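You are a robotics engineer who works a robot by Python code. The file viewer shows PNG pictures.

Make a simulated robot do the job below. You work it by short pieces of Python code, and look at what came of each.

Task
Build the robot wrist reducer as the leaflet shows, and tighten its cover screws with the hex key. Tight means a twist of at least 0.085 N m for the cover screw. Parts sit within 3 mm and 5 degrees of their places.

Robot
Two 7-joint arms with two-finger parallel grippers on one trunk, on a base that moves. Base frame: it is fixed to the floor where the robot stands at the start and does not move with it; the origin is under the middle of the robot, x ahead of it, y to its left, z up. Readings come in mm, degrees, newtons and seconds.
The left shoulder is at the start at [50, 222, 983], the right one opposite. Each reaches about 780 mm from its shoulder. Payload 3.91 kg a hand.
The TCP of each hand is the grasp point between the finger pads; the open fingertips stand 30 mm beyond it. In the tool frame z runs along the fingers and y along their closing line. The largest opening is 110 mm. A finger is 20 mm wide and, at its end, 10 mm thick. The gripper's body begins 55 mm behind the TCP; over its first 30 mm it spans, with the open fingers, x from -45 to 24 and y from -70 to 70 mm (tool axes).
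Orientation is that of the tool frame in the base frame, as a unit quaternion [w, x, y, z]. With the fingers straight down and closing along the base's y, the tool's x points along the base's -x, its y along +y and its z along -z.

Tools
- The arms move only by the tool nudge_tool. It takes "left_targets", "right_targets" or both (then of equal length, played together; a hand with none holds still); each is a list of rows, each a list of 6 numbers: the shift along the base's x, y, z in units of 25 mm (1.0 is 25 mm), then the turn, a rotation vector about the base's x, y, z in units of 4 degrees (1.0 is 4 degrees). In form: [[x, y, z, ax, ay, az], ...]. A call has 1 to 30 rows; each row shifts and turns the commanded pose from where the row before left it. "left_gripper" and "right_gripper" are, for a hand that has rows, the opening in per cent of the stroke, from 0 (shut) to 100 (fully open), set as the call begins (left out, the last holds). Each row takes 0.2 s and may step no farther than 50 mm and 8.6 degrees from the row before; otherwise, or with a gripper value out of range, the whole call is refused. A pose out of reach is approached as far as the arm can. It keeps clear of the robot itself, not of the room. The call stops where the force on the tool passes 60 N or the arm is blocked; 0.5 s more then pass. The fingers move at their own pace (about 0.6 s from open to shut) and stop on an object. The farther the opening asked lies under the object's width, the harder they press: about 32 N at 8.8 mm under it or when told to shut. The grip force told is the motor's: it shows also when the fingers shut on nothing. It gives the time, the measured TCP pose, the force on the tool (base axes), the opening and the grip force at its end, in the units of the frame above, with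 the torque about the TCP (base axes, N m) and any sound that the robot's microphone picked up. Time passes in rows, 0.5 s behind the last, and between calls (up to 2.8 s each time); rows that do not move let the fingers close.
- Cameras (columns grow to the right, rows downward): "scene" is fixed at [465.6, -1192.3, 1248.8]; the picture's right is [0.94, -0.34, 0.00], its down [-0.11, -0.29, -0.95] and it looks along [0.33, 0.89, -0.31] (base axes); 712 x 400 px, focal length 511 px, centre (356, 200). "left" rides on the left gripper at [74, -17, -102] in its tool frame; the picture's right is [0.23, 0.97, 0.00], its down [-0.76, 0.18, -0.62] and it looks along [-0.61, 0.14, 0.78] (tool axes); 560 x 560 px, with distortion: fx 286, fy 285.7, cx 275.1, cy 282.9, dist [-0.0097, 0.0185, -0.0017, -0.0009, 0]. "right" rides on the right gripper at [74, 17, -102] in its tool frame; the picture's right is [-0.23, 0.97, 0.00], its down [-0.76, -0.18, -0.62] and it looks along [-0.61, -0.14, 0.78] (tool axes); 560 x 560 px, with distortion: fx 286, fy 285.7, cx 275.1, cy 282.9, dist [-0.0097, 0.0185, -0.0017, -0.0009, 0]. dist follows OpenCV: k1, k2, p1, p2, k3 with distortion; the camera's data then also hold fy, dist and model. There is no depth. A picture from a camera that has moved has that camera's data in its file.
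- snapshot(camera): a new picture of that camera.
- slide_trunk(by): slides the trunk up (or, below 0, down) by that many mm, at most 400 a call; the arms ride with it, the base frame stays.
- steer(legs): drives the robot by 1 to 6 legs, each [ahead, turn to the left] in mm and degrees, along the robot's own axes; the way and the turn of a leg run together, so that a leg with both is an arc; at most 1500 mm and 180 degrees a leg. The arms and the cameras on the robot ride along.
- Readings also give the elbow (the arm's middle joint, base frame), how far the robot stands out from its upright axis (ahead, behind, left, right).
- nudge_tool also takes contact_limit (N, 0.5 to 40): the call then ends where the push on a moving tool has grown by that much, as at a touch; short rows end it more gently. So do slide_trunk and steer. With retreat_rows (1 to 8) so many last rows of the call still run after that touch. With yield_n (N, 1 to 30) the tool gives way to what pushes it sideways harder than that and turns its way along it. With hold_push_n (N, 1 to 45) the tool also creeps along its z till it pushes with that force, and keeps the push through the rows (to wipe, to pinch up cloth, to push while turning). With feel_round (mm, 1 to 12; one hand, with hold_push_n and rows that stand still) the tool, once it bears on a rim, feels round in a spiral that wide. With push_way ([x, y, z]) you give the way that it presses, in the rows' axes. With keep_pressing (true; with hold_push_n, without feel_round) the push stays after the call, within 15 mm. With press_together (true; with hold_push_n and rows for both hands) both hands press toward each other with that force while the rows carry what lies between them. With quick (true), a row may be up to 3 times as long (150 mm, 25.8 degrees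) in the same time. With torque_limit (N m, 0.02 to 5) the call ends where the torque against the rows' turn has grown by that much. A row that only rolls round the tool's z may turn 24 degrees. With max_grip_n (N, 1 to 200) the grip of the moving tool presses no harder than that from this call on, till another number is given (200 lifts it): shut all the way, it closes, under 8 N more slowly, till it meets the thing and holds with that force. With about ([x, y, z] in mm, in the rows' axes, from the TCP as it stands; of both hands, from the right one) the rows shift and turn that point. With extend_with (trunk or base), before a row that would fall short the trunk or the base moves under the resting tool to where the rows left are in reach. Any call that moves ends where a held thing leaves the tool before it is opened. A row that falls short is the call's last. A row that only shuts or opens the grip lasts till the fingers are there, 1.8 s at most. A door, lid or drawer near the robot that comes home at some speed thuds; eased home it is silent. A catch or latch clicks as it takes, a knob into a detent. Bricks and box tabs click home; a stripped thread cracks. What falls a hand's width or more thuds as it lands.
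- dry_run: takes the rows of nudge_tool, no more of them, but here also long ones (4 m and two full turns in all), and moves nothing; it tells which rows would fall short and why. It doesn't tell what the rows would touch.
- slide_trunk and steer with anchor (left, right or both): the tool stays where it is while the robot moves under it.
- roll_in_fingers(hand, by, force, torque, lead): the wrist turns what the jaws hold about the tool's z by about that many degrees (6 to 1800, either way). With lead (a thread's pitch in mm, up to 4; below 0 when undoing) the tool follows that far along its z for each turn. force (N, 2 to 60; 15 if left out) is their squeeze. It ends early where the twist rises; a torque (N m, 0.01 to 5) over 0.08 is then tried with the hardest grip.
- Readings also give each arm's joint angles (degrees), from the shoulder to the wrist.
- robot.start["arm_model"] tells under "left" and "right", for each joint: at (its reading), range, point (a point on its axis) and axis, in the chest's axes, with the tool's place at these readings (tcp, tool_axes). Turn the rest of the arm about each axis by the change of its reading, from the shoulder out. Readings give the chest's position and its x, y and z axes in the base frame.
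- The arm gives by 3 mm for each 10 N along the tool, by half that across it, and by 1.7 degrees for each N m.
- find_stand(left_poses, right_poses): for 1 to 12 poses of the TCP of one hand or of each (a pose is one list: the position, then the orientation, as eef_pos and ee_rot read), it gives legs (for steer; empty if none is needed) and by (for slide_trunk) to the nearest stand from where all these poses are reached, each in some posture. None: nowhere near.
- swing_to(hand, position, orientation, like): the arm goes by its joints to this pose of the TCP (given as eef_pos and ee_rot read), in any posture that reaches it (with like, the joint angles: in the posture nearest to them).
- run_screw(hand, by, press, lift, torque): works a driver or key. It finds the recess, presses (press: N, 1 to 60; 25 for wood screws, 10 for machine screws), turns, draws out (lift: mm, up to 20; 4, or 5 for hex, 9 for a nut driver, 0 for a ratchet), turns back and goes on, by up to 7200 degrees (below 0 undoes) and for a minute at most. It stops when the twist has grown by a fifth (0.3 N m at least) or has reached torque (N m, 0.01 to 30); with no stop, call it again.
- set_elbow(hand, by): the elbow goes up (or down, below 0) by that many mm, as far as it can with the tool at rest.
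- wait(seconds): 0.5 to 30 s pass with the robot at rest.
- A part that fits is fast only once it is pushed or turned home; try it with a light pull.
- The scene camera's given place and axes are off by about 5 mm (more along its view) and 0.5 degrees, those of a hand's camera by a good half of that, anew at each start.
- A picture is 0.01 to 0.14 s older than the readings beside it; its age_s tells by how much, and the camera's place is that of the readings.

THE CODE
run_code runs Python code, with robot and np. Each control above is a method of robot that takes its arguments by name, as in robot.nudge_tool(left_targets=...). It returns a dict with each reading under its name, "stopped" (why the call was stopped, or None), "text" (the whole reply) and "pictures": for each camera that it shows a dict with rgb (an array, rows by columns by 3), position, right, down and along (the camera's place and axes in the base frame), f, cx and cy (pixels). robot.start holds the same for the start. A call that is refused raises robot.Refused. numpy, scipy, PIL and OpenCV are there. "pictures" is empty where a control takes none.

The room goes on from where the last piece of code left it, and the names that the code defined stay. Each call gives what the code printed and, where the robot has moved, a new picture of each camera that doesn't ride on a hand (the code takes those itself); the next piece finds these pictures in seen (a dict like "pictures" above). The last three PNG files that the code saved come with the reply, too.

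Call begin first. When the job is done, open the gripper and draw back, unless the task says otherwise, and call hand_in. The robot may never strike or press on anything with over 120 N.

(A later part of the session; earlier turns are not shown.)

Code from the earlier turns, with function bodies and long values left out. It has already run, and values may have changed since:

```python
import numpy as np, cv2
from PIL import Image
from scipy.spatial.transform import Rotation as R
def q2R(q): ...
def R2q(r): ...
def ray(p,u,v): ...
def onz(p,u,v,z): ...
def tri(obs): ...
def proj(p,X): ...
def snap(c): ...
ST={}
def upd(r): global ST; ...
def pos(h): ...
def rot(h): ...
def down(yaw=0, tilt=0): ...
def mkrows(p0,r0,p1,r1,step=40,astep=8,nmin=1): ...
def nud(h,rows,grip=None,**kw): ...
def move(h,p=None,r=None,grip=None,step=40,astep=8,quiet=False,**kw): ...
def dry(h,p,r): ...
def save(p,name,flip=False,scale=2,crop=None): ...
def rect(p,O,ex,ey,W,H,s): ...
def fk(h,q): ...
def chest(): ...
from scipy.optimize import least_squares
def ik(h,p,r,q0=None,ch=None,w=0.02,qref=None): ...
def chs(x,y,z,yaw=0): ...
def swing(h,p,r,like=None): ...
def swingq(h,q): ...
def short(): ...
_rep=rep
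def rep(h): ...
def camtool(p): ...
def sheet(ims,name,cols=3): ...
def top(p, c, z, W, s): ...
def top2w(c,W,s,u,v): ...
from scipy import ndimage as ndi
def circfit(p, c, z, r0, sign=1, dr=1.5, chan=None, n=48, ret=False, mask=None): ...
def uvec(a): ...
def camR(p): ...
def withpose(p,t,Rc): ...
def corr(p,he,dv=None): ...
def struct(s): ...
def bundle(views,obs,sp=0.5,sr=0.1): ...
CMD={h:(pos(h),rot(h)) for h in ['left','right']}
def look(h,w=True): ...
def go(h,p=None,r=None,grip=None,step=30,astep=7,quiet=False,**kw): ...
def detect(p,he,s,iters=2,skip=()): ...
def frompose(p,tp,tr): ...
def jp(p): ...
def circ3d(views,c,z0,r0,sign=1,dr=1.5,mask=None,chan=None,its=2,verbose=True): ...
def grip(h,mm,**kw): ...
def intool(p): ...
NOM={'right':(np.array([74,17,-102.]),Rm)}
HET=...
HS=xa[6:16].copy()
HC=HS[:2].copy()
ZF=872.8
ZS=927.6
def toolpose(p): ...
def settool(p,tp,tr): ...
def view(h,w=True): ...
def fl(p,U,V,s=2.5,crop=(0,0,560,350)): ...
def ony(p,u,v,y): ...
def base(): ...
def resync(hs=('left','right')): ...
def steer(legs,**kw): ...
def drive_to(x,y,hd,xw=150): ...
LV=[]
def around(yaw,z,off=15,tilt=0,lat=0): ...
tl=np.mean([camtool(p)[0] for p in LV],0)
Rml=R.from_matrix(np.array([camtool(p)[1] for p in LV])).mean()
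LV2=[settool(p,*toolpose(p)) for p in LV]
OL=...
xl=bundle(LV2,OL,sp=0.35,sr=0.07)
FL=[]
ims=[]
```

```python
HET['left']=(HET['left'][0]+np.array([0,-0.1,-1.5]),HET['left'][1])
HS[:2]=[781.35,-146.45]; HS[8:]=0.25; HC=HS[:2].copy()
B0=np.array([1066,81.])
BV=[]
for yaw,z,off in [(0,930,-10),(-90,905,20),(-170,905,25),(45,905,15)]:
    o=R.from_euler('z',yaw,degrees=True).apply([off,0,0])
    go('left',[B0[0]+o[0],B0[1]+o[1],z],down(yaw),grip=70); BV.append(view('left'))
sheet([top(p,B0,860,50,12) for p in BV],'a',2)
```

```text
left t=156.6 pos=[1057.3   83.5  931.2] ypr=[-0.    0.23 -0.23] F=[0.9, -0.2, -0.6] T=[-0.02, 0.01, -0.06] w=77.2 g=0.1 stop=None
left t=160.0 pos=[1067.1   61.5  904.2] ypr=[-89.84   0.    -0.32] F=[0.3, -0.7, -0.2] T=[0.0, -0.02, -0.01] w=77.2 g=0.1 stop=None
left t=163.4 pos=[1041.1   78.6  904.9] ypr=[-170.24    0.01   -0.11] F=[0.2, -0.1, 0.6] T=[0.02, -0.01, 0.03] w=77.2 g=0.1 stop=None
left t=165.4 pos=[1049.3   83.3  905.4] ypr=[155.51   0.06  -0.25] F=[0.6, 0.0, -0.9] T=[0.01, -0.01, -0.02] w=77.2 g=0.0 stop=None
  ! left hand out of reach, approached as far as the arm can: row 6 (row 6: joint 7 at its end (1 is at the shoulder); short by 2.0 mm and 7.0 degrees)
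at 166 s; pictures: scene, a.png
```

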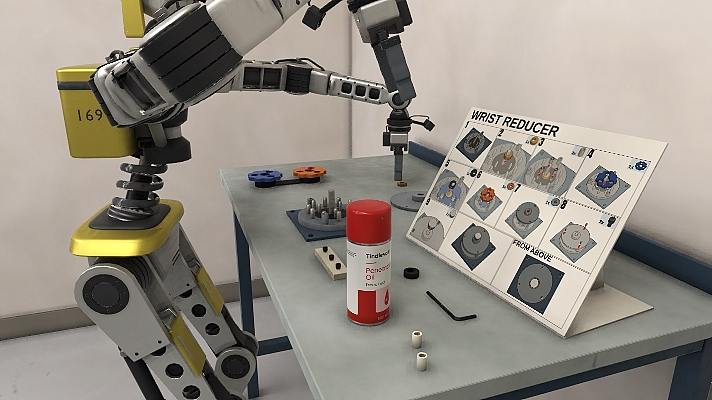

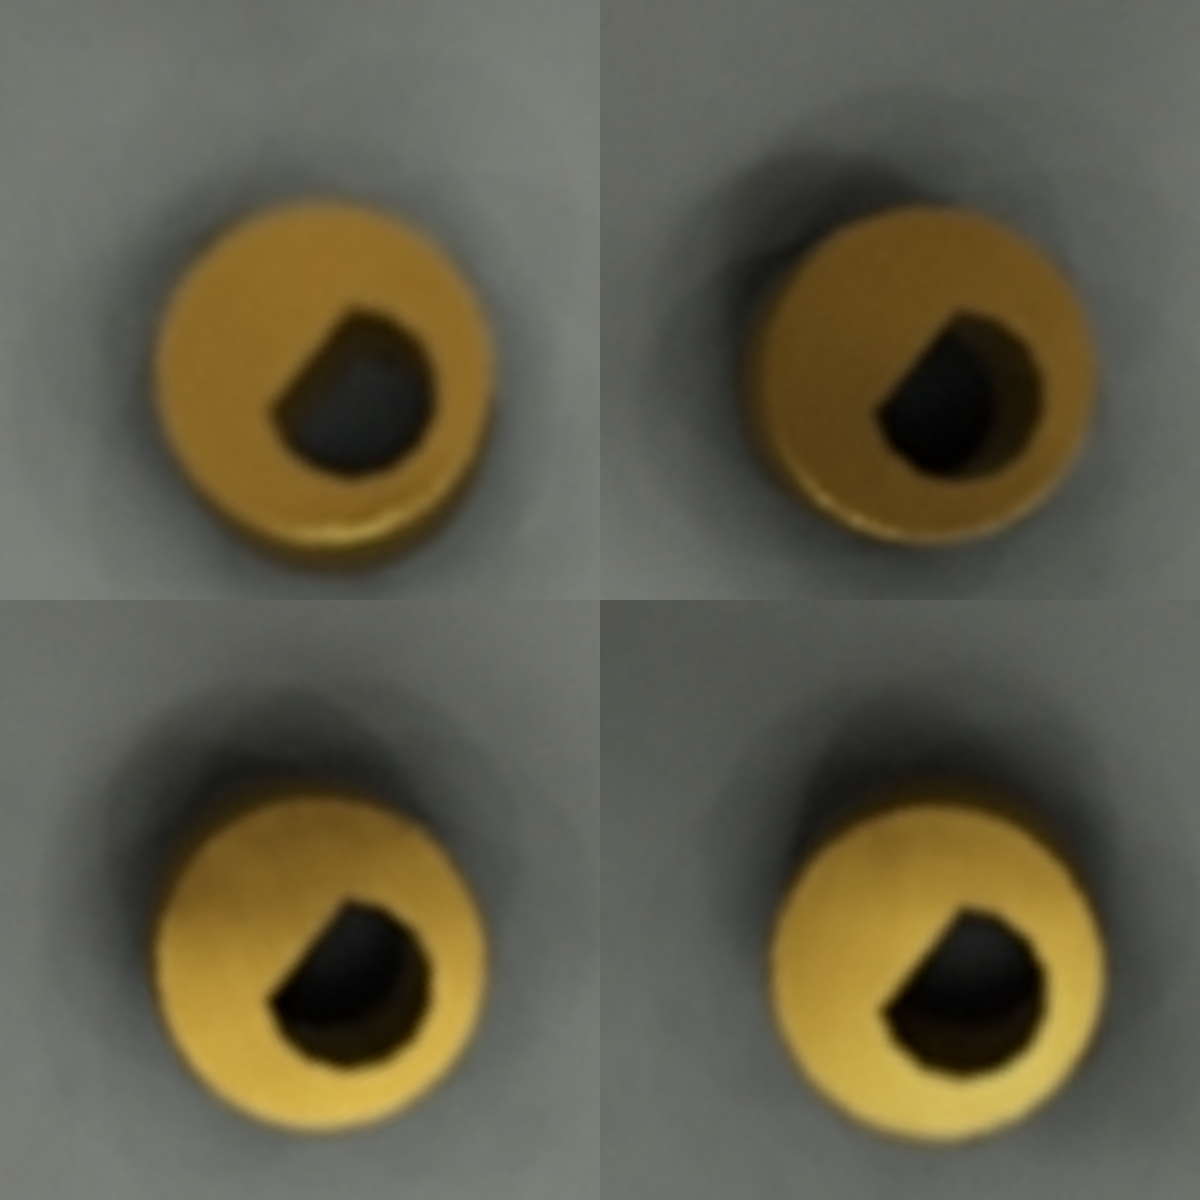

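```python
def edges(p,c,z,r0,r1,sign,n=72,chan=None,sm=3):
    img=p['rgb'].astype(np.float32); g=img.mean(2) if chan is None else img@np.array(chan,np.float32)
    a=np.arange(n)*2*np.pi/n; rr=np.arange(r0,r1,0.05)
    X=np.stack([c[0]+np.outer(np.cos(a),rr),c[1]+np.outer(np.sin(a),rr),np.full((n,len(rr)),z)],-1).reshape(-1,3)
    uv=proj(p,X); v=ndi.map_coordinates(g,[uv[:,1],uv[:,0]],order=3,mode='nearest').reshape(n,-1)
    d=-sign*ndi.gaussian_filter1d(v,sm,axis=1,order=1,mode='nearest'); k=d.argmax(1)
    ok=(k>0)&(k<len(rr)-1)
    return np.stack([c[0]+np.cos(a)*rr[k],c[1]+np.sin(a)*rr[k]],1)[ok]
def dfit(p,c,z,ang,chan=(1,0,0),sign=-1,r=7.1,fl_=4.6):
    x=np.array([c[0],c[1],r,fl_,ang])
    for it in range(3):
        E=edges(p,x[:2],z,3,8.6,sign,chan=chan)
        def f(x):
            d=E-x[:2]; return np.maximum(np.linalg.norm(d,axis=1)-x[2],d@uvec(x[4])-x[3])
        s=least_squares(f,x,loss='cauchy',f_scale=0.15); x=s.x
    return x,float(np.median(np.abs(s.fun)))
for p,(u,v) in zip(BV,[(353,393),(360,395),(348,383),(362,393)]):
    c=top2w(B0,50,12,u,v); x,e=dfit(p,c,860,51); f=circfit(p,x[:2]+3*uvec(x[4]),860,14,1,chan=(1,0,-1))
    print(x,round(e,2),f, f[0]-x[:2])
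X,r=circ3d(BV,[1060,79],860,14,1,chan=(1,0,-1))
def yawof(r): 
    return (r*q2R([0,0,1,0]).inv()).as_euler('ZYX',degrees=True)[0]
def turn(h,yaw,p=None,**kw):
    # go to fingers-down pose with this yaw, the way round that joint 7 allows
    p0,r0=CMD[h]; y0=yawof(r0); q7=ST[h+'_joint angles'][6]; sg=1 if h=='left' else -1
    d=(yaw-y0+180)%360-180
    if abs(q7+sg*d)>168: d-=360*np.sign(d)
    p=p0 if p is None else np.array(p,float)
    if abs(d)>150:
        if not go(h,(p0+p)/2,down(y0+d/2),quiet=True,**kw): return False
    return go(h,p,down(yaw),**kw)
```

```text
[1058.26   76.69    7.02    4.53   50.91] 0.03 (array([1059.69,   78.93]), np.float64(14.08697014136303), 0.09998255603997652) [1.43 2.24]
[1057.98   76.11    7.01    4.6    51.13] 0.04 (array([1059.64,   78.87]), np.float64(13.998057382317867), 0.053319311476863085) [1.66 2.76]
[1058.93   76.94    6.93    4.54   51.82] 0.03 (array([1060.89,   79.38]), np.float64(13.785602299535414), 0.045854293052318695) [1.95 2.44]
[1058.24   75.75    6.96    4.48   51.83] 0.04 (array([1060.09,   77.98]), np.float64(13.82754960634031), 0.05076473191688091) [1.85 2.23]
[1059.99   78.66  858.92] r 14.01 n 4 err 0.53
at 166 s; pictures: none, as the robot has not moved
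```

```python
def shift(h,d,dyaw=0,**kw):
    p0,r0=CMD[h]; return go(h,p0+np.array(d,float),R.from_euler('z',dyaw,degrees=True)*r0,**kw)
turn('left',51.4,[1060,78.7,905],grip=42)
v=view('left'); x,e=dfit(v,[1058.2,76.4],859,51); cc=x[:2]+3*uvec(x[4]); print(x,cc,v['TP'],yawof(v['TR']))
shift('left',[*(cc-v['TP'][:2]),890-v['TP'][2]],51.4-yawof(v['TR']))
v=view('left'); x,e=dfit(v,[1058.2,76.4],859,51); cc=x[:2]+3*uvec(x[4]); print(x,cc,v['TP'],v['TR'].apply([0,0,30]),yawof(v['TR']))
save(v,'a',True,4,(150,120,410,330))
```

```text
left t=174.3 pos=[1059.1   78.7  905.5] ypr=[51.7   0.    0.26] F=[-0.3, 0.3, -0.9] T=[0.03, 0.0, -0.01] w=46.0 g=0.0 stop=None
[1057.96   76.06    7.11    4.61   50.89] [1059.85   78.39] [1059.71   79.12  906.96] 51.50879427050244
left t=175.3 pos=[1061.2   77.4  888.3] ypr=[51.44  0.21  0.36] F=[-0.1, 0.3, 0.0] T=[-0.02, 0.02, 0.0] w=46.0 g=0.0 stop=None
[1058.27   76.28    7.11    4.63   50.95] [1060.16   78.61] [1060.61   77.92  889.33] [ -0.17   0.03 -30.  ] 51.50102147337706
at 176 s; pictures: scene, a.png
```

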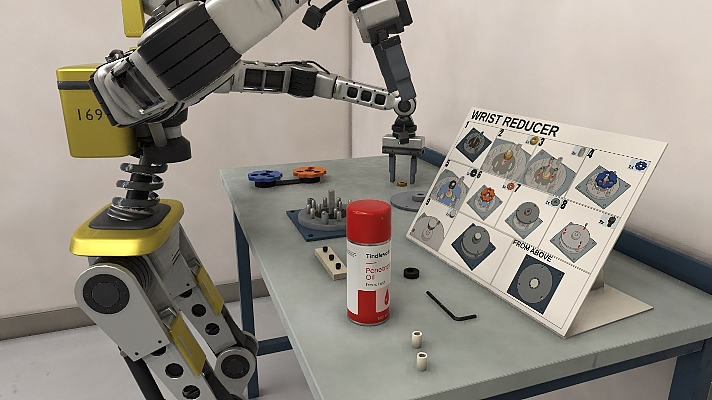

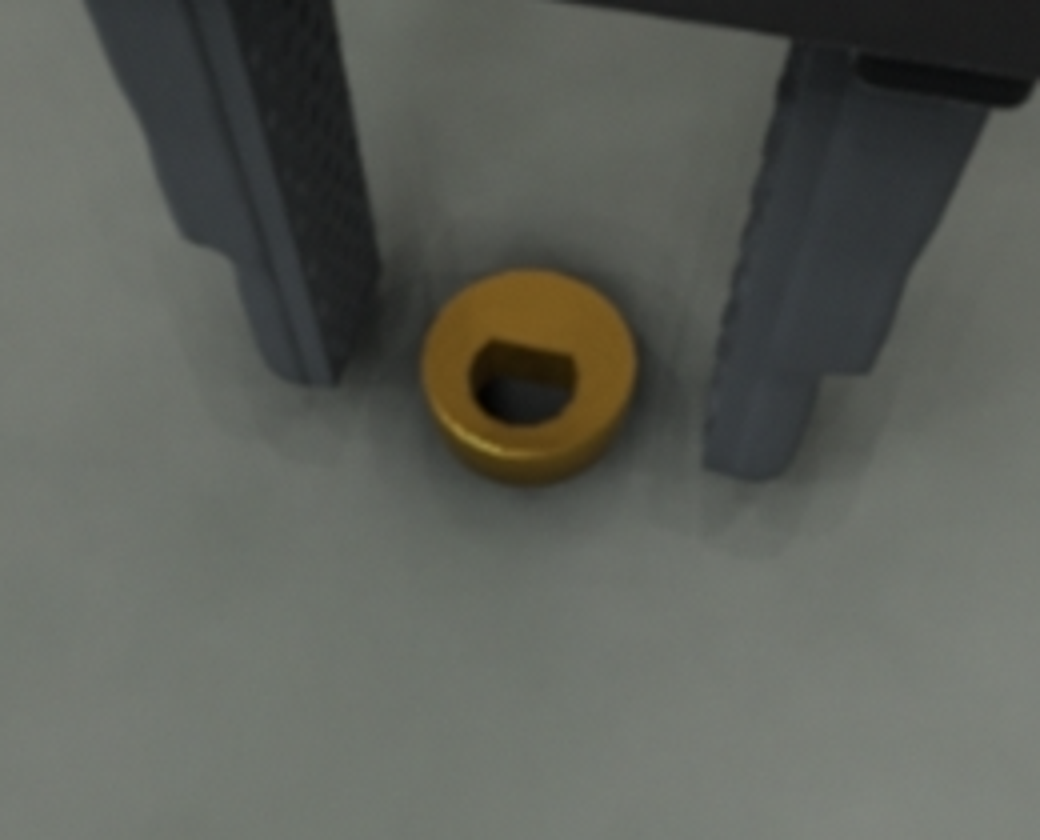

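```python
def touch(h,dist,limit=3,step=1.0,dirv=(0,0,-1),quiet=False,**kw):
    # guarded straight move; returns True at a touch
    d=np.array(dirv,float); d/=np.linalg.norm(d); n=int(np.ceil(dist/step)); st=dist/n; p0,r0=CMD[h]; done=0
    z0=pos(h)
    while done<n:
        k=min(30,n-done); res=nud(h,[list(map(float,np.r_[d*st/25,0,0,0]))]*k,contact_limit=limit,**kw)
        if res['stopped']:
            along=(pos(h)-p0)@d; CMD[h]=(p0+d*along,r0)
            if not quiet: _rep(h)
            return True
        done+=k
    CMD[h]=(p0+d*dist,r0)
    if not quiet: rep(h)
    return False
shift('left',[-0.3,0.6,-4],quiet=True)
print(touch('left',8,2,0.7))
v=view('left'); print(v['TP'])
shift('left',[0,0,1.0],quiet=True)
nud('left',[[0]*6]*8,grip=0,max_grip_n=20); rep('left')
v=view('left'); print(v['TP']); save(v,'a',True,4,(150,120,410,330))
```

```text
left t=178.8 pos=[1061.2   77.9  879.7] ypr=[51.54  0.05  0.15] F=[-0.4, 0.9, 0.2] T=[-0.01, -0.01, 0.0] w=46.0 g=0.1 stop=stopped in row 9 (left hand): the force on the tool changed by as much as was asked; the commanded pose now lies on the row's line, as far along as the tool got
True
[1060.98   78.6   880.81]
left t=182.3 pos=[1060.8   77.7  881.6] ypr=[51.54  0.11  0.31] F=[0.8, -0.6, 0.9] T=[-0.02, 0.01, 0.01] w=26.9 g=18.2 stop=None
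[1060.86   77.84  882.54]
at 183 s; pictures: scene, a.png
```

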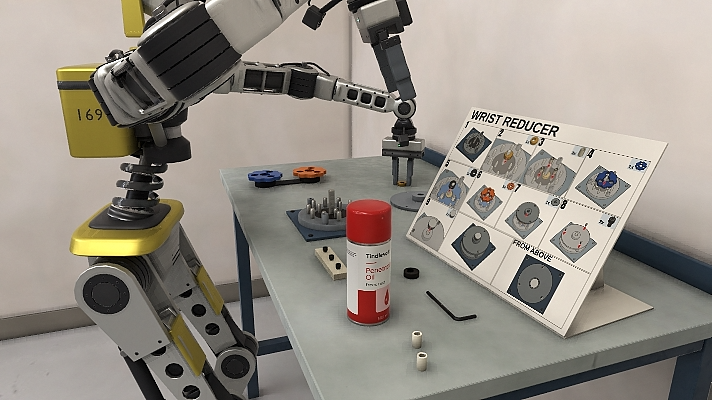

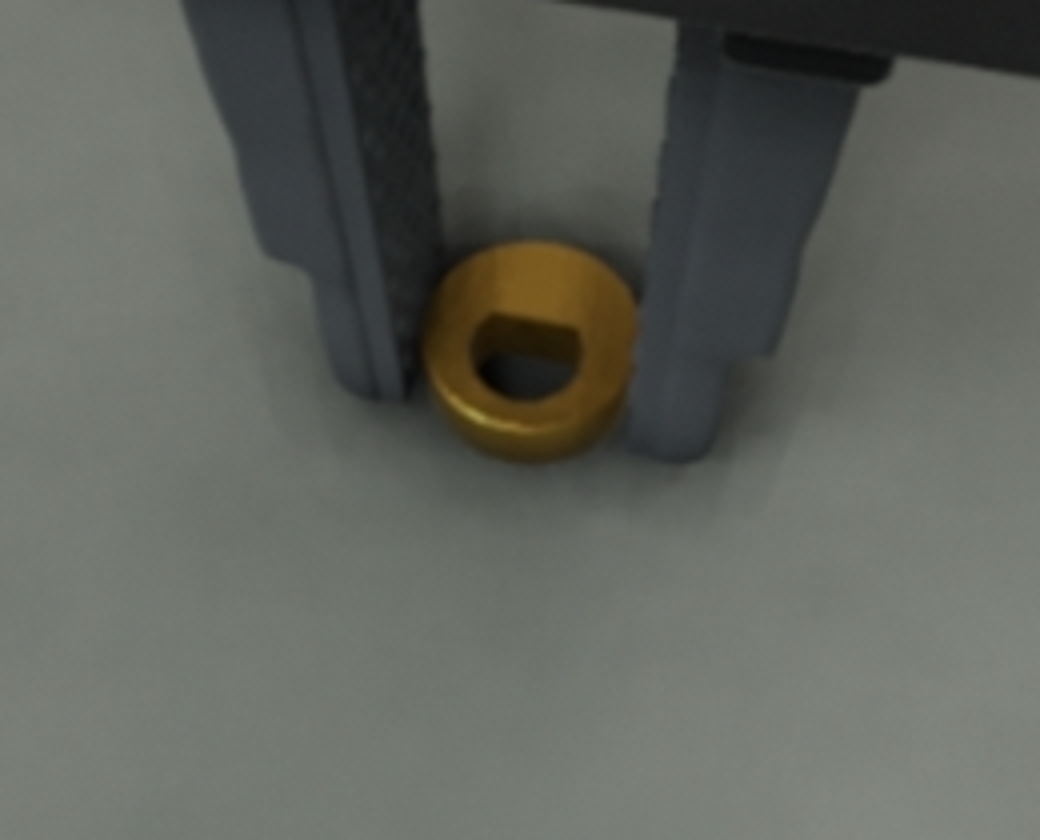

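```python
def pnp(v,skip=(),verbose=True,extra=None):
    X=struct(HS); q=v
    for it in range(2):
        o,sh=detect(q,np.zeros(6),HS,skip=skip)
        js=[j for j,uv in o]; U=np.array([uv for j,uv in o])
        if len(js)<4: print('pnp: too few',len(js)); return v
        def mk(x): return settool(v,v['TP']+x[:3],R.from_rotvec(x[3:],degrees=True)*v['TR'])
        s=least_squares(lambda x:np.r_[((proj(mk(x),X[js])-U)/0.3).ravel(),x[:3]/0.5,x[3:]/0.1],np.zeros(6),loss='soft_l1')
        q=mk(s.x)
    if verbose: print('pnp n',len(js),'d',s.x,'rms',round(float(np.sqrt(np.mean(s.fun[:-6]**2))*0.3),2))
    return q
def toolview(v):
    # the picture in a frame that rides with the tool: tool pose = down(0) at the origin
    return settool(v,np.zeros(3),down(0))
def tv2w(v,X): return v['TP']+(v['TR']*down(0).inv()).apply(X)
shift('left',[0,0,30],step=10)
go('left',[1000,20,990]); 
turn('left',-89.7,[HC[0],HC[1]-3,975])
v=pnp(view('left')); t=toolview(v)
for z in [-22,-23,-24]:
    x,e=dfit(t,[-3,0],z,0); f=circfit(t,[0,0],z,14,1,chan=(1,0,-1),mask=lambda a:(a<60)|(a>300)); print(z,x,e,f)
print(v['TP'],yawof(v['TR']),v['TR'].apply([0,0,30]))
save(v,'a',True,3,(80,20,480,330))
```

```text
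left t=183.8 pos=[1060.7   79.4  910. ] ypr=[51.54  0.11  0.31] F=[0.0, 0.3, -0.5] T=[-0.03, 0.02, 0.01] w=26.9 g=18.3 stop=None
left t=185.4 pos=[999.3  20.6 985. ] ypr=[51.59 -0.05  0.1 ] F=[0.6, 0.6, 0.1] T=[0.02, 0.01, 0.01] w=26.9 g=17.6 stop=None
left t=189.9 pos=[ 780.4 -152.3  976.3] ypr=[-89.51  -0.08   0.08] F=[1.1, 0.1, -1.6] T=[0.0, -0.02, 0.01] w=26.9 g=18.5 stop=None
pnp n 12 d [ 0.1  -0.39  0.25 -0.04  0.   -0.03] rms 0.19
-22 [-3.55  0.11  6.95  4.71  0.95] 0.10041857475416816 (array([-0.28, -0.1 ]), np.float64(13.566835125192654), 0.043568811532138874)
-23 [-2.97  0.26  7.02  4.75  0.88] 0.09987424864603067 (array([0.3 , 0.05]), np.float64(13.690962568996891), 0.06320757148766543)
-24 [-2.41  0.4   7.08  4.79  0.98] 0.10458952994474968 (array([0.98, 0.2 ]), np.float64(13.73349155088097), 0.048613757905248356)
[ 781.22 -152.26  977.01] -89.51084076370172 [  0.03  -0.02 -30.  ]
at 190 s; pictures: scene, a.png
```

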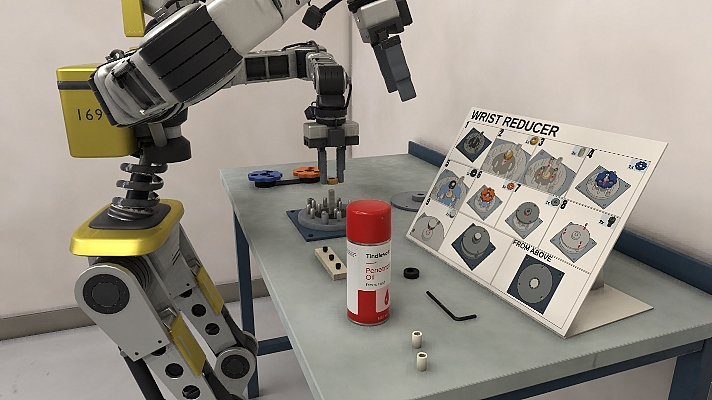

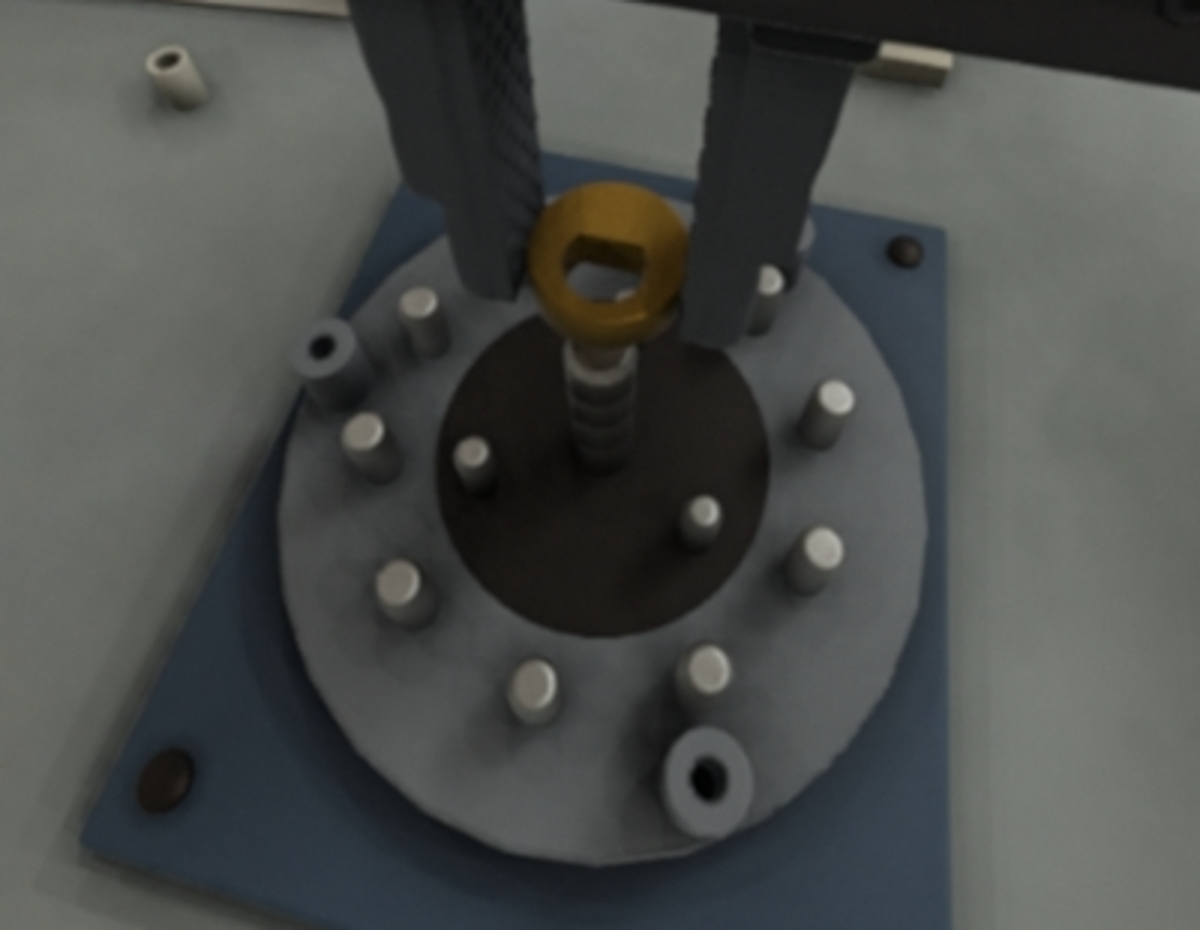

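```python
def servo(h,Xt,target,yaw,n=4,tol=0.25,skip=(),level=False):
    # bring the point Xt (tool-view frame) onto target (base), tool at this yaw
    for i in range(n+1):
        v=pnp(view(h),skip=skip,verbose=False); e=np.array(target)-tv2w(v,Xt); dy=(yaw-yawof(v['TR'])+180)%360-180
        print('  err',e,round(dy,2),'tilt',v['TR'].apply([0,0,57.3])[:2])
        if (np.linalg.norm(e[:2])<tol and abs(e[2])<1 and abs(dy)<0.4) or i==n: break
        shift(h,e,dy if abs(dy)>0.25 else 0,quiet=True,step=5)
    return v
hole=np.array([-3.0,0.25,-32])
v=servo('left',hole,[*HC,ZS+3],-89.75-0.6)
save(v,'a',True,4,(150,120,410,330))
```

```text
err [ -0.24   2.75 -14.47] -0.89 tilt [ 0.07 -0.04]
  err [-0.95 -0.02 -0.12] 0.15 tilt [ 0.07 -0.09]
  err [-0.02 -0.39 -0.05] 0.17 tilt [ 0.   -0.06]
  err [0.27 0.57 0.2 ] 0.15 tilt [ 0.05 -0.11]
  err [-0.05 -0.38 -0.72] 0.15 tilt [ 0.06 -0.09]
at 195 s; pictures: scene, a.png
```

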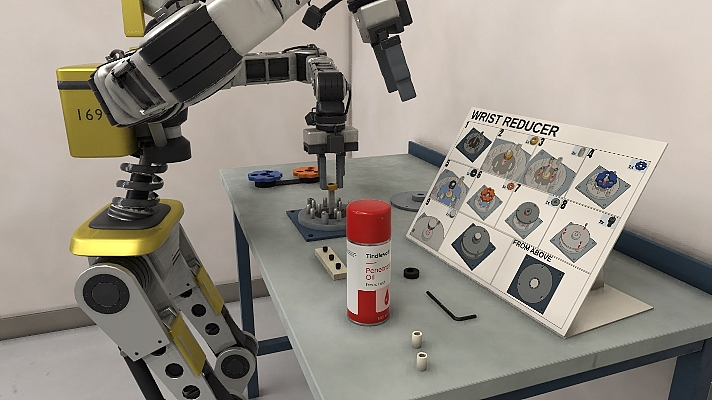

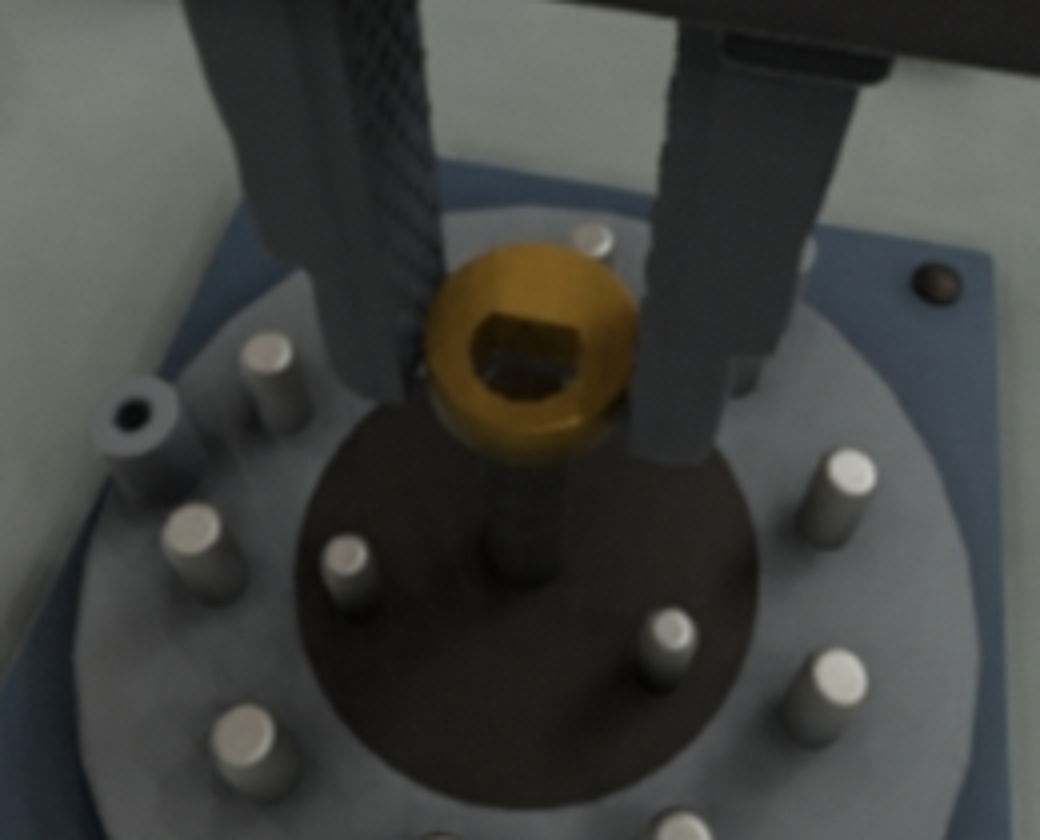

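```python
print(touch('left',16,5,0.6))
v=pnp(view('left')); print(tv2w(v,hole)-np.r_[HC,ZS]); _rep('left')
save(v,'a',True,4,(150,120,410,330))
```

```text
left t=197.3 pos=[ 779.9 -147.   959.3] ypr=[-90.49  -0.08   0.08] F=[-0.6, 0.9, 0.3] T=[0.01, 0.0, -0.01] w=26.9 g=18.6 stop=stopped in row 7 (left hand): the force on the tool changed by as much as was asked; the commanded pose now lies on the row's line, as far along as the tool got
True
pnp n 12 d [ 0.88 -0.82  0.39 -0.07 -0.01 -0.11] rms 0.2
[-0.16  2.15  0.96]
left t=197.8 pos=[ 779.9 -147.   959.3] ypr=[-90.32  -0.08   0.08] F=[-0.2, 0.4, 0.3] T=[0.01, 0.02, -0.03] w=26.9 g=18.2 stop=None
at 198 s; pictures: scene, a.png
```

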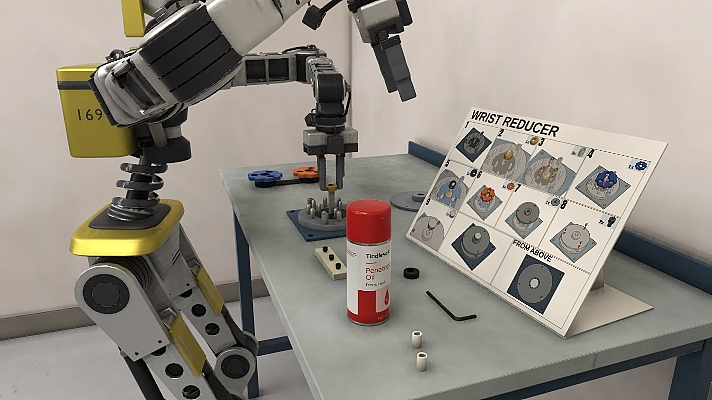

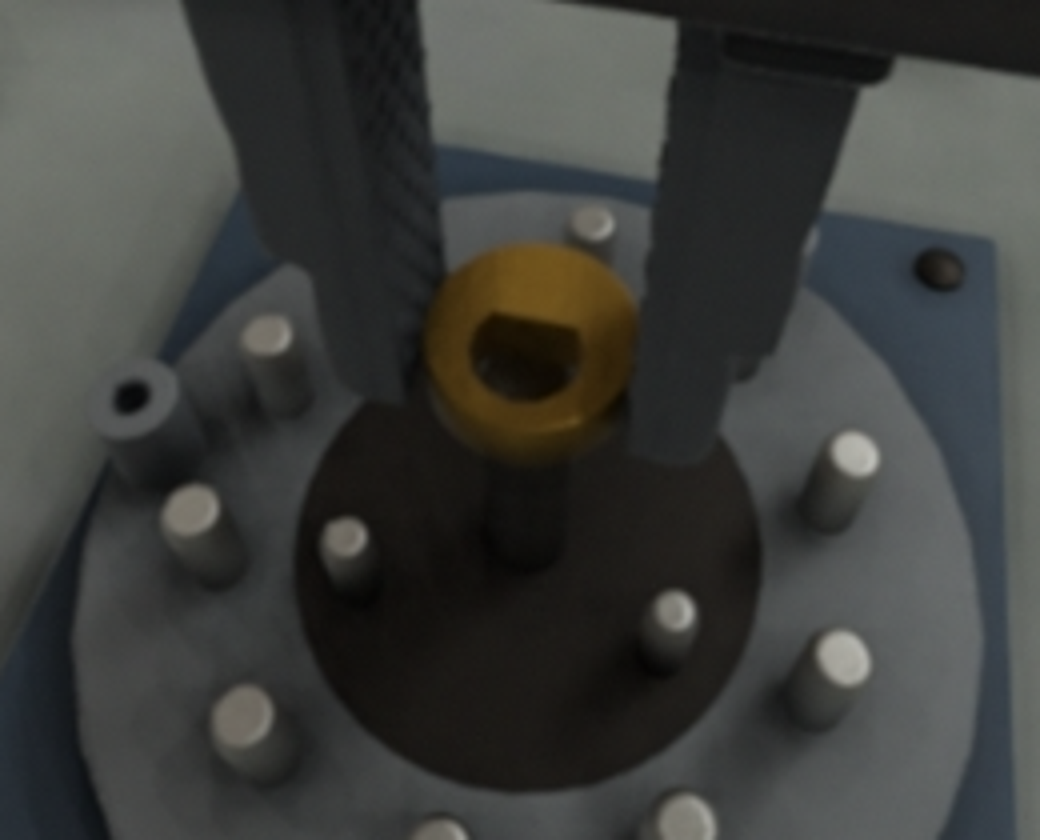

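```python
def where(h,Xt,ref,skip=()):
    v=pnp(view(h,w=False),verbose=False,skip=skip); e=tv2w(v,Xt)-np.array(ref)
    print('  at',e,'yaw',round(yawof(v['TR']),2),'cmd',CMD[h][0],'F',ST[h+'_force'],'T',ST[h+'_ft_torque'],'ch',chest()[0]); return v,e
shift('left',[0,-2.0,0.5],quiet=True); v,e=where('left',hole,[*HC,ZS])
for i in range(4):
    if np.linalg.norm(e[:2])<0.5: break
    shift('left',[-e[0]*.8,-e[1]*.8,0],quiet=True); v,e=where('left',hole,[*HC,ZS])
for i in range(3):
    shift('left',[-e[0]*.7,-e[1]*.7,-1.3],quiet=True); v,e=where('left',hole,[*HC,ZS])
    if ST['left_force'][2]>4: break
```

```text
at [ 0.27 -0.23  0.82] yaw -90.48 cmd [ 780.42 -148.54  959.8 ] F [-0.1, -0.1, 0.1] T [-0.03, 0.01, 0.01] ch [ 414.2  -93.8 1171. ]
  at [-0.86  0.03  0.78] yaw -90.52 cmd [ 780.23 -148.38  958.5 ] F [-0.1, -0.8, -0.2] T [0.0, 0.04, 0.0] ch [ 414.1  -93.7 1171. ]
  at [-0.66  0.04 -0.47] yaw -90.49 cmd [ 780.83 -148.4   957.2 ] F [0.3, 0.1, 0.3] T [-0.01, -0.03, -0.01] ch [ 414.1  -93.7 1171. ]
  at [ 0.33 -0.22 -2.96] yaw -90.5 cmd [ 781.29 -148.43  955.9 ] F [-0.4, -0.8, -0.3] T [0.04, 0.01, 0.01] ch [ 414.2  -93.7 1171. ]
at 200 s; pictures: scene
```

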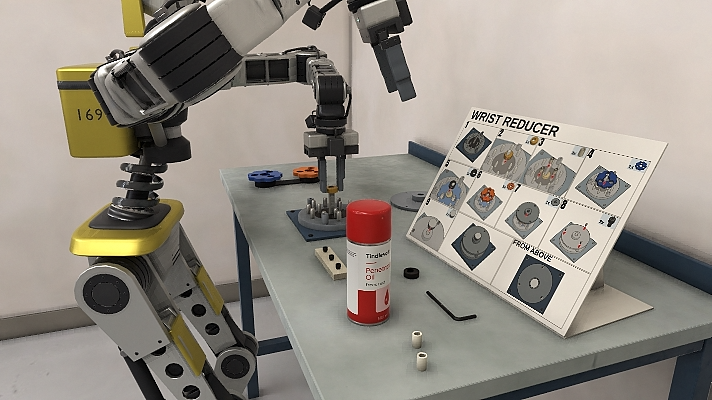

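```python
for i in range(3):
    t=touch('left',15,7,1.0,quiet=True); v,e=where('left',hole,[*HC,ZF])
    if t: print('touch'); break
save(v,'a',True,4,(120,60,440,330))
```

```text
at [ 0.41 -0.11 38.13] yaw -90.49 cmd [ 781.29 -148.43  940.9 ] F [0.2, -0.9, -0.8] T [0.0, -0.03, 0.0] ch [ 414.1  -93.7 1171. ]
  at [ 0.37 -0.74 23.77] yaw -90.49 cmd [ 781.29 -148.43  925.9 ] F [0.3, 0.7, -0.7] T [0.0, -0.01, 0.01] ch [ 414.1  -93.6 1171. ]
  at [ 0.2  -0.31  7.42] yaw -90.43 cmd [ 781.29 -148.43  910.9 ] F [0.7, -1.3, 0.8] T [0.0, -0.04, 0.0] ch [ 414.2  -93.8 1171. ]
at 210 s; pictures: scene, a.png
```

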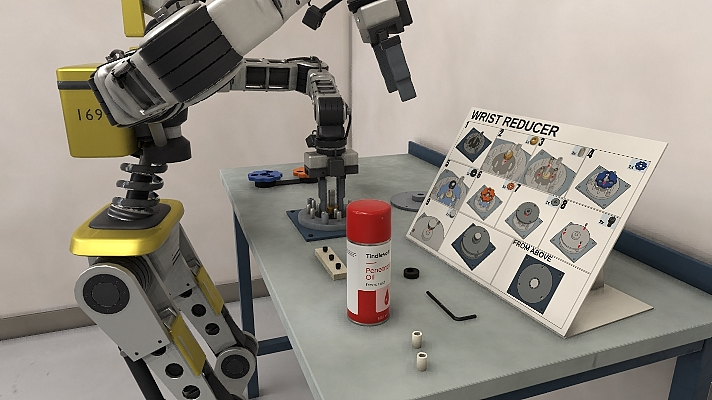

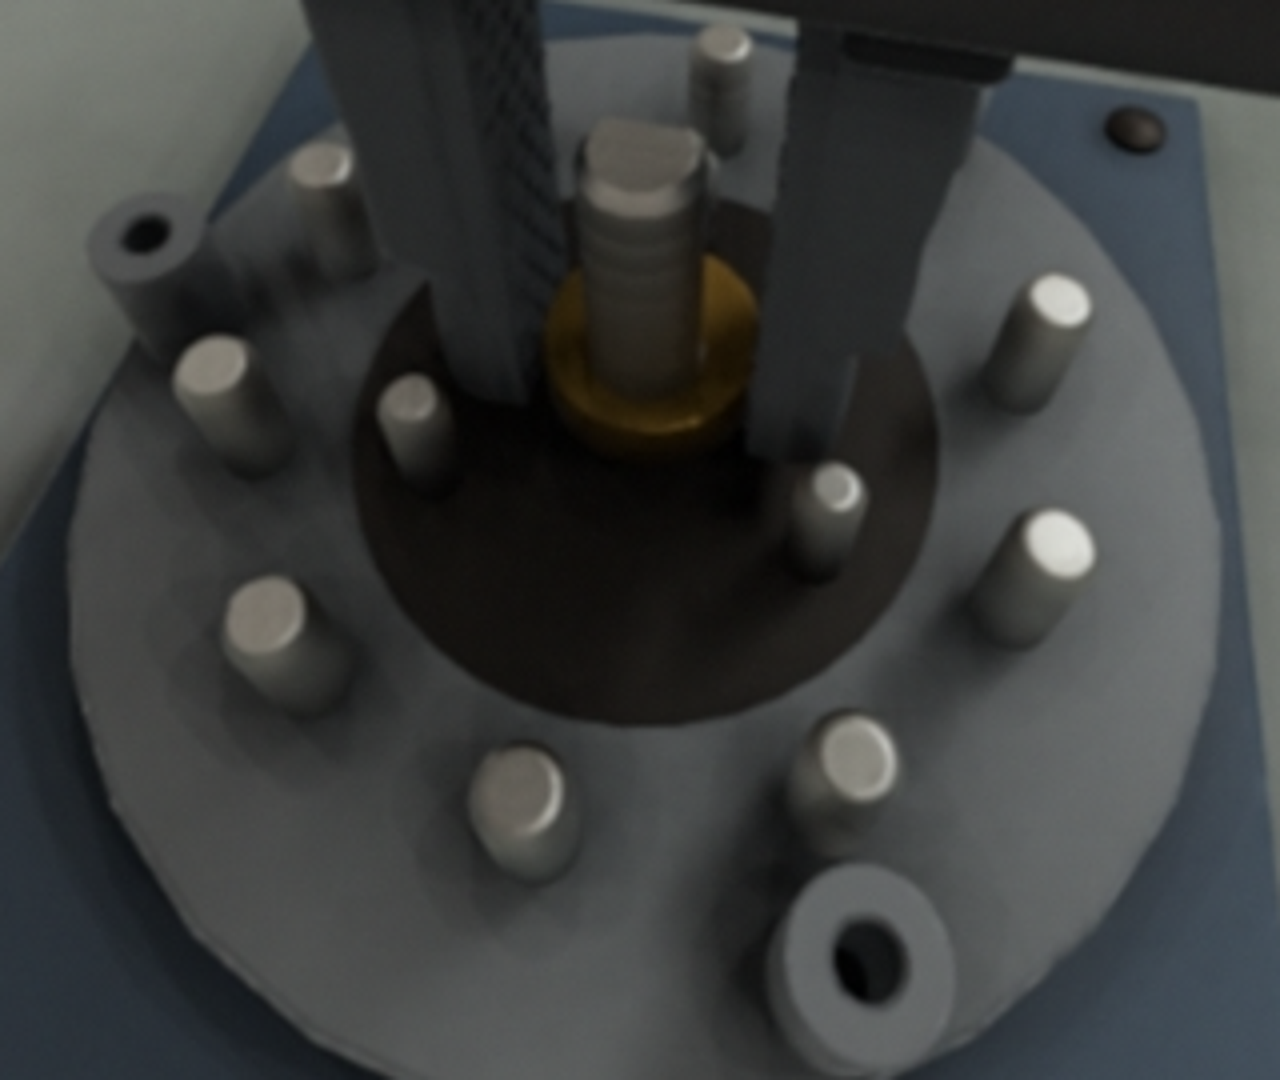

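```python
t=touch('left',12,8,0.7); v,e=where('left',hole,[*HC,ZF])
if t and abs(e[2])<1.5:
    grip('left',33); _rep('left')
    touch('left',70,8,4,dirv=(0,0,1))
    v=pnp(view('left')); save(v,'a',True,3,(80,20,480,330))
    Image.fromarray(top(v,HC,882,90,10)).save('b.png')
```

```text
left t=213.8 pos=[ 781.4 -148.5  902.9] ypr=[-90.49  -0.08  -0.08] F=[-2.6, 0.4, -0.3] T=[-0.01, 0.06, 0.0] w=26.9 g=18.2 stop=stopped in row 18 (left hand): the force on the tool changed by as much as was asked; the commanded pose now lies on the row's line, as far along as the tool got
  at [ 0.82 -0.49 -0.37] yaw -90.5 cmd [ 781.29 -148.43  902.9 ] F [-2.6, 0.4, -0.3] T [-0.01, 0.06, 0.0] ch [ 413.9  -93.6 1170.9]
left t=214.8 pos=[ 782.9 -150.1  903.4] ypr=[-90.41  -0.16   0.16] F=[0.1, -0.2, 0.5] T=[0.05, 0.03, 0.03] w=33.0 g=0.1 stop=None
left t=218.9 pos=[ 781.5 -149.1  974.7] ypr=[-90.41  -0.16   0.16] F=[0.0, -0.7, 0.2] T=[0.01, -0.03, -0.03] w=33.0 g=0.0 stop=None
pnp n 14 d [ 0.57 -0.7  -0.14 -0.07  0.   -0.06] rms 0.19
at 219 s; pictures: scene, a.png, b.png
```

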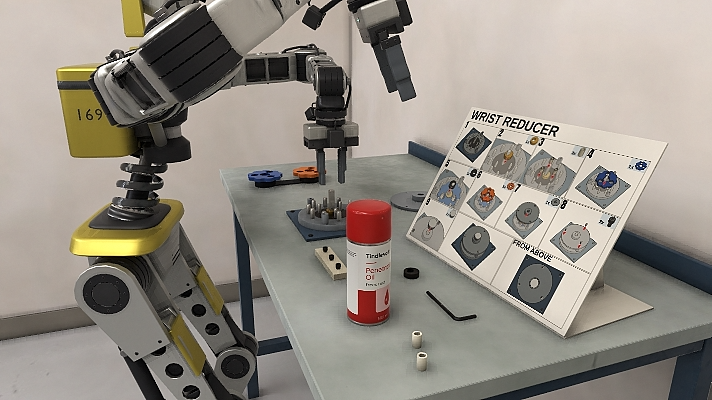

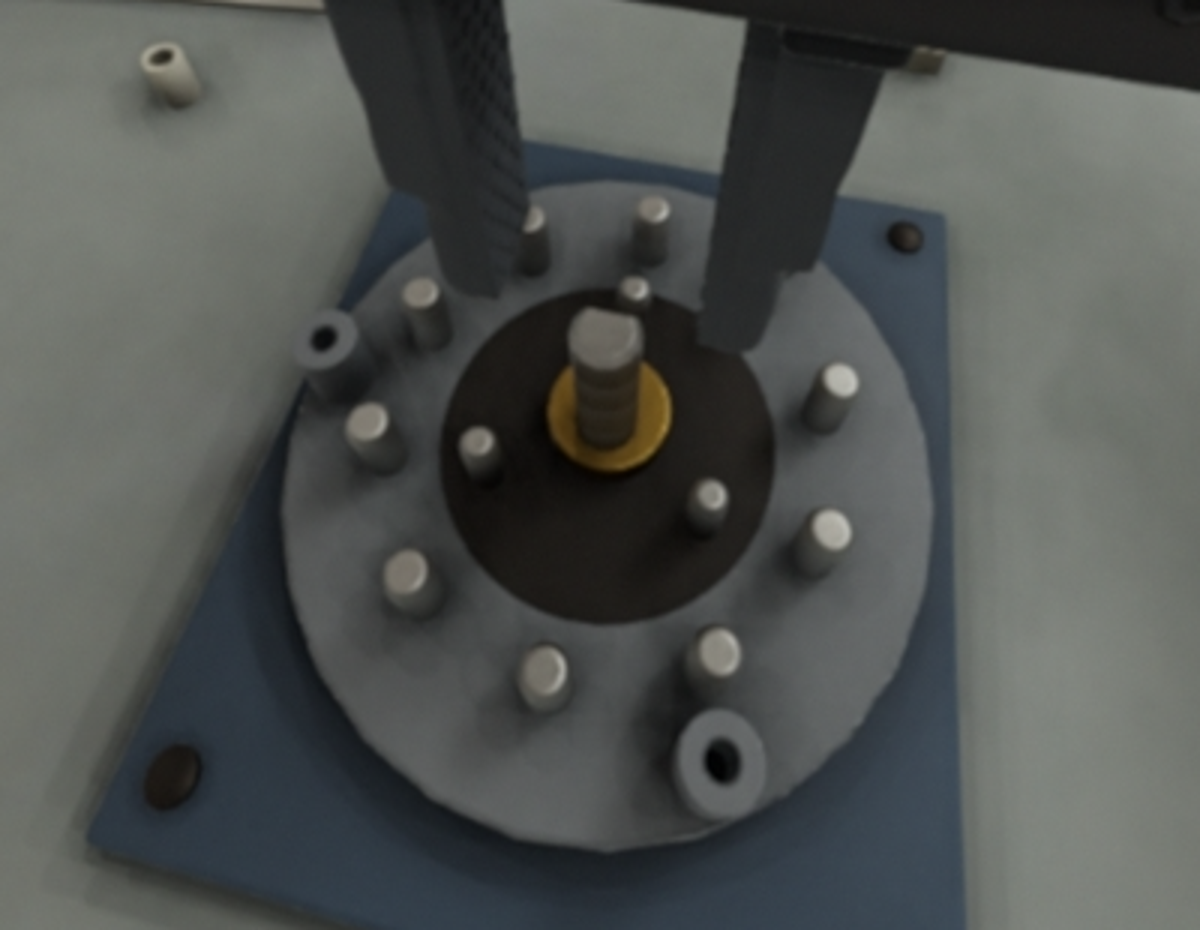

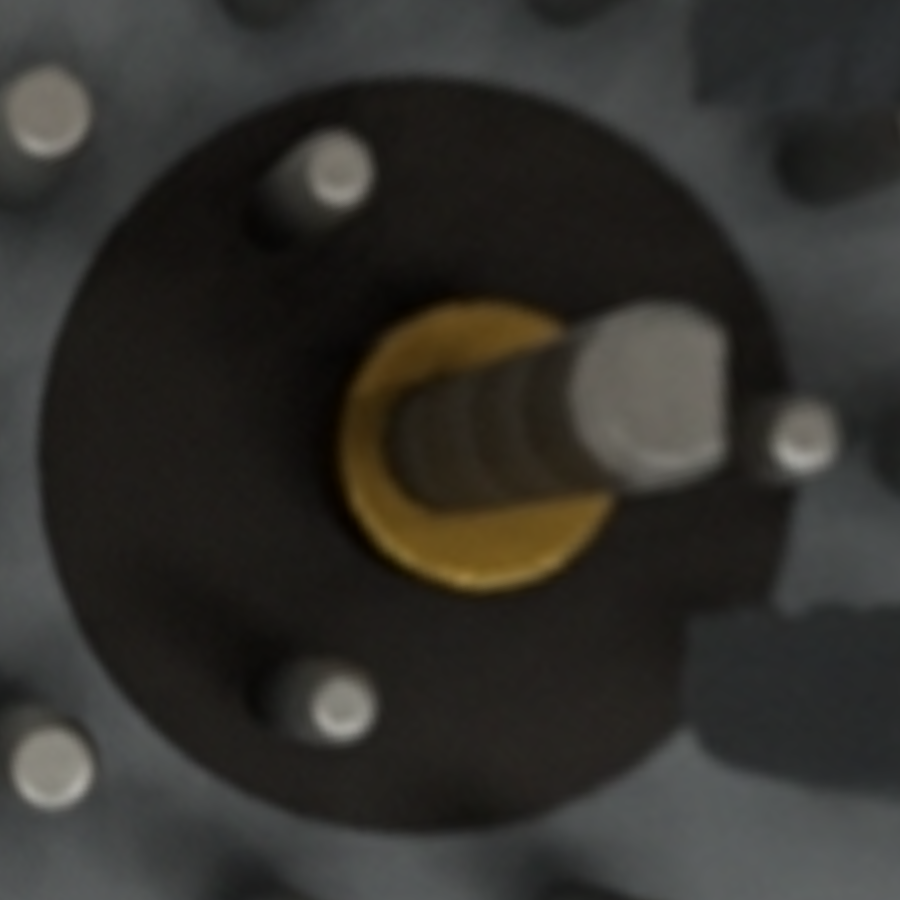

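```python
go('left',[830,-170,1000],down(-45),grip=100)
go('left',[880,-190,960],down(-20,-10)); E1=view('left'); save(E1,'a',True,2.5,(0,0,560,350))
go('left',[940,-170,930],down(-90,-15)); E2=view('left'); save(E2,'b',True,2.5,(0,0,560,350))
```

```text
left t=221.3 pos=[ 831.7 -170.7  999.8] ypr=[-44.77  -0.27   0.24] F=[-0.9, -0.7, 0.5] T=[0.02, 0.0, -0.01] w=109.8 g=0.1 stop=None
left t=222.5 pos=[ 882.2 -190.6  958.5] ypr=[-19.67 -10.12   0.12] F=[0.1, 0.5, 0.1] T=[-0.01, -0.01, -0.01] w=109.8 g=0.1 stop=None
left t=225.5 pos=[ 941.6 -169.7  930.4] ypr=[-89.95 -15.21   0.24] F=[-1.0, -0.8, -0.4] T=[-0.01, -0.01, -0.02] w=109.8 g=0.0 stop=None
at 226 s; pictures: scene, a.png, b.png
```

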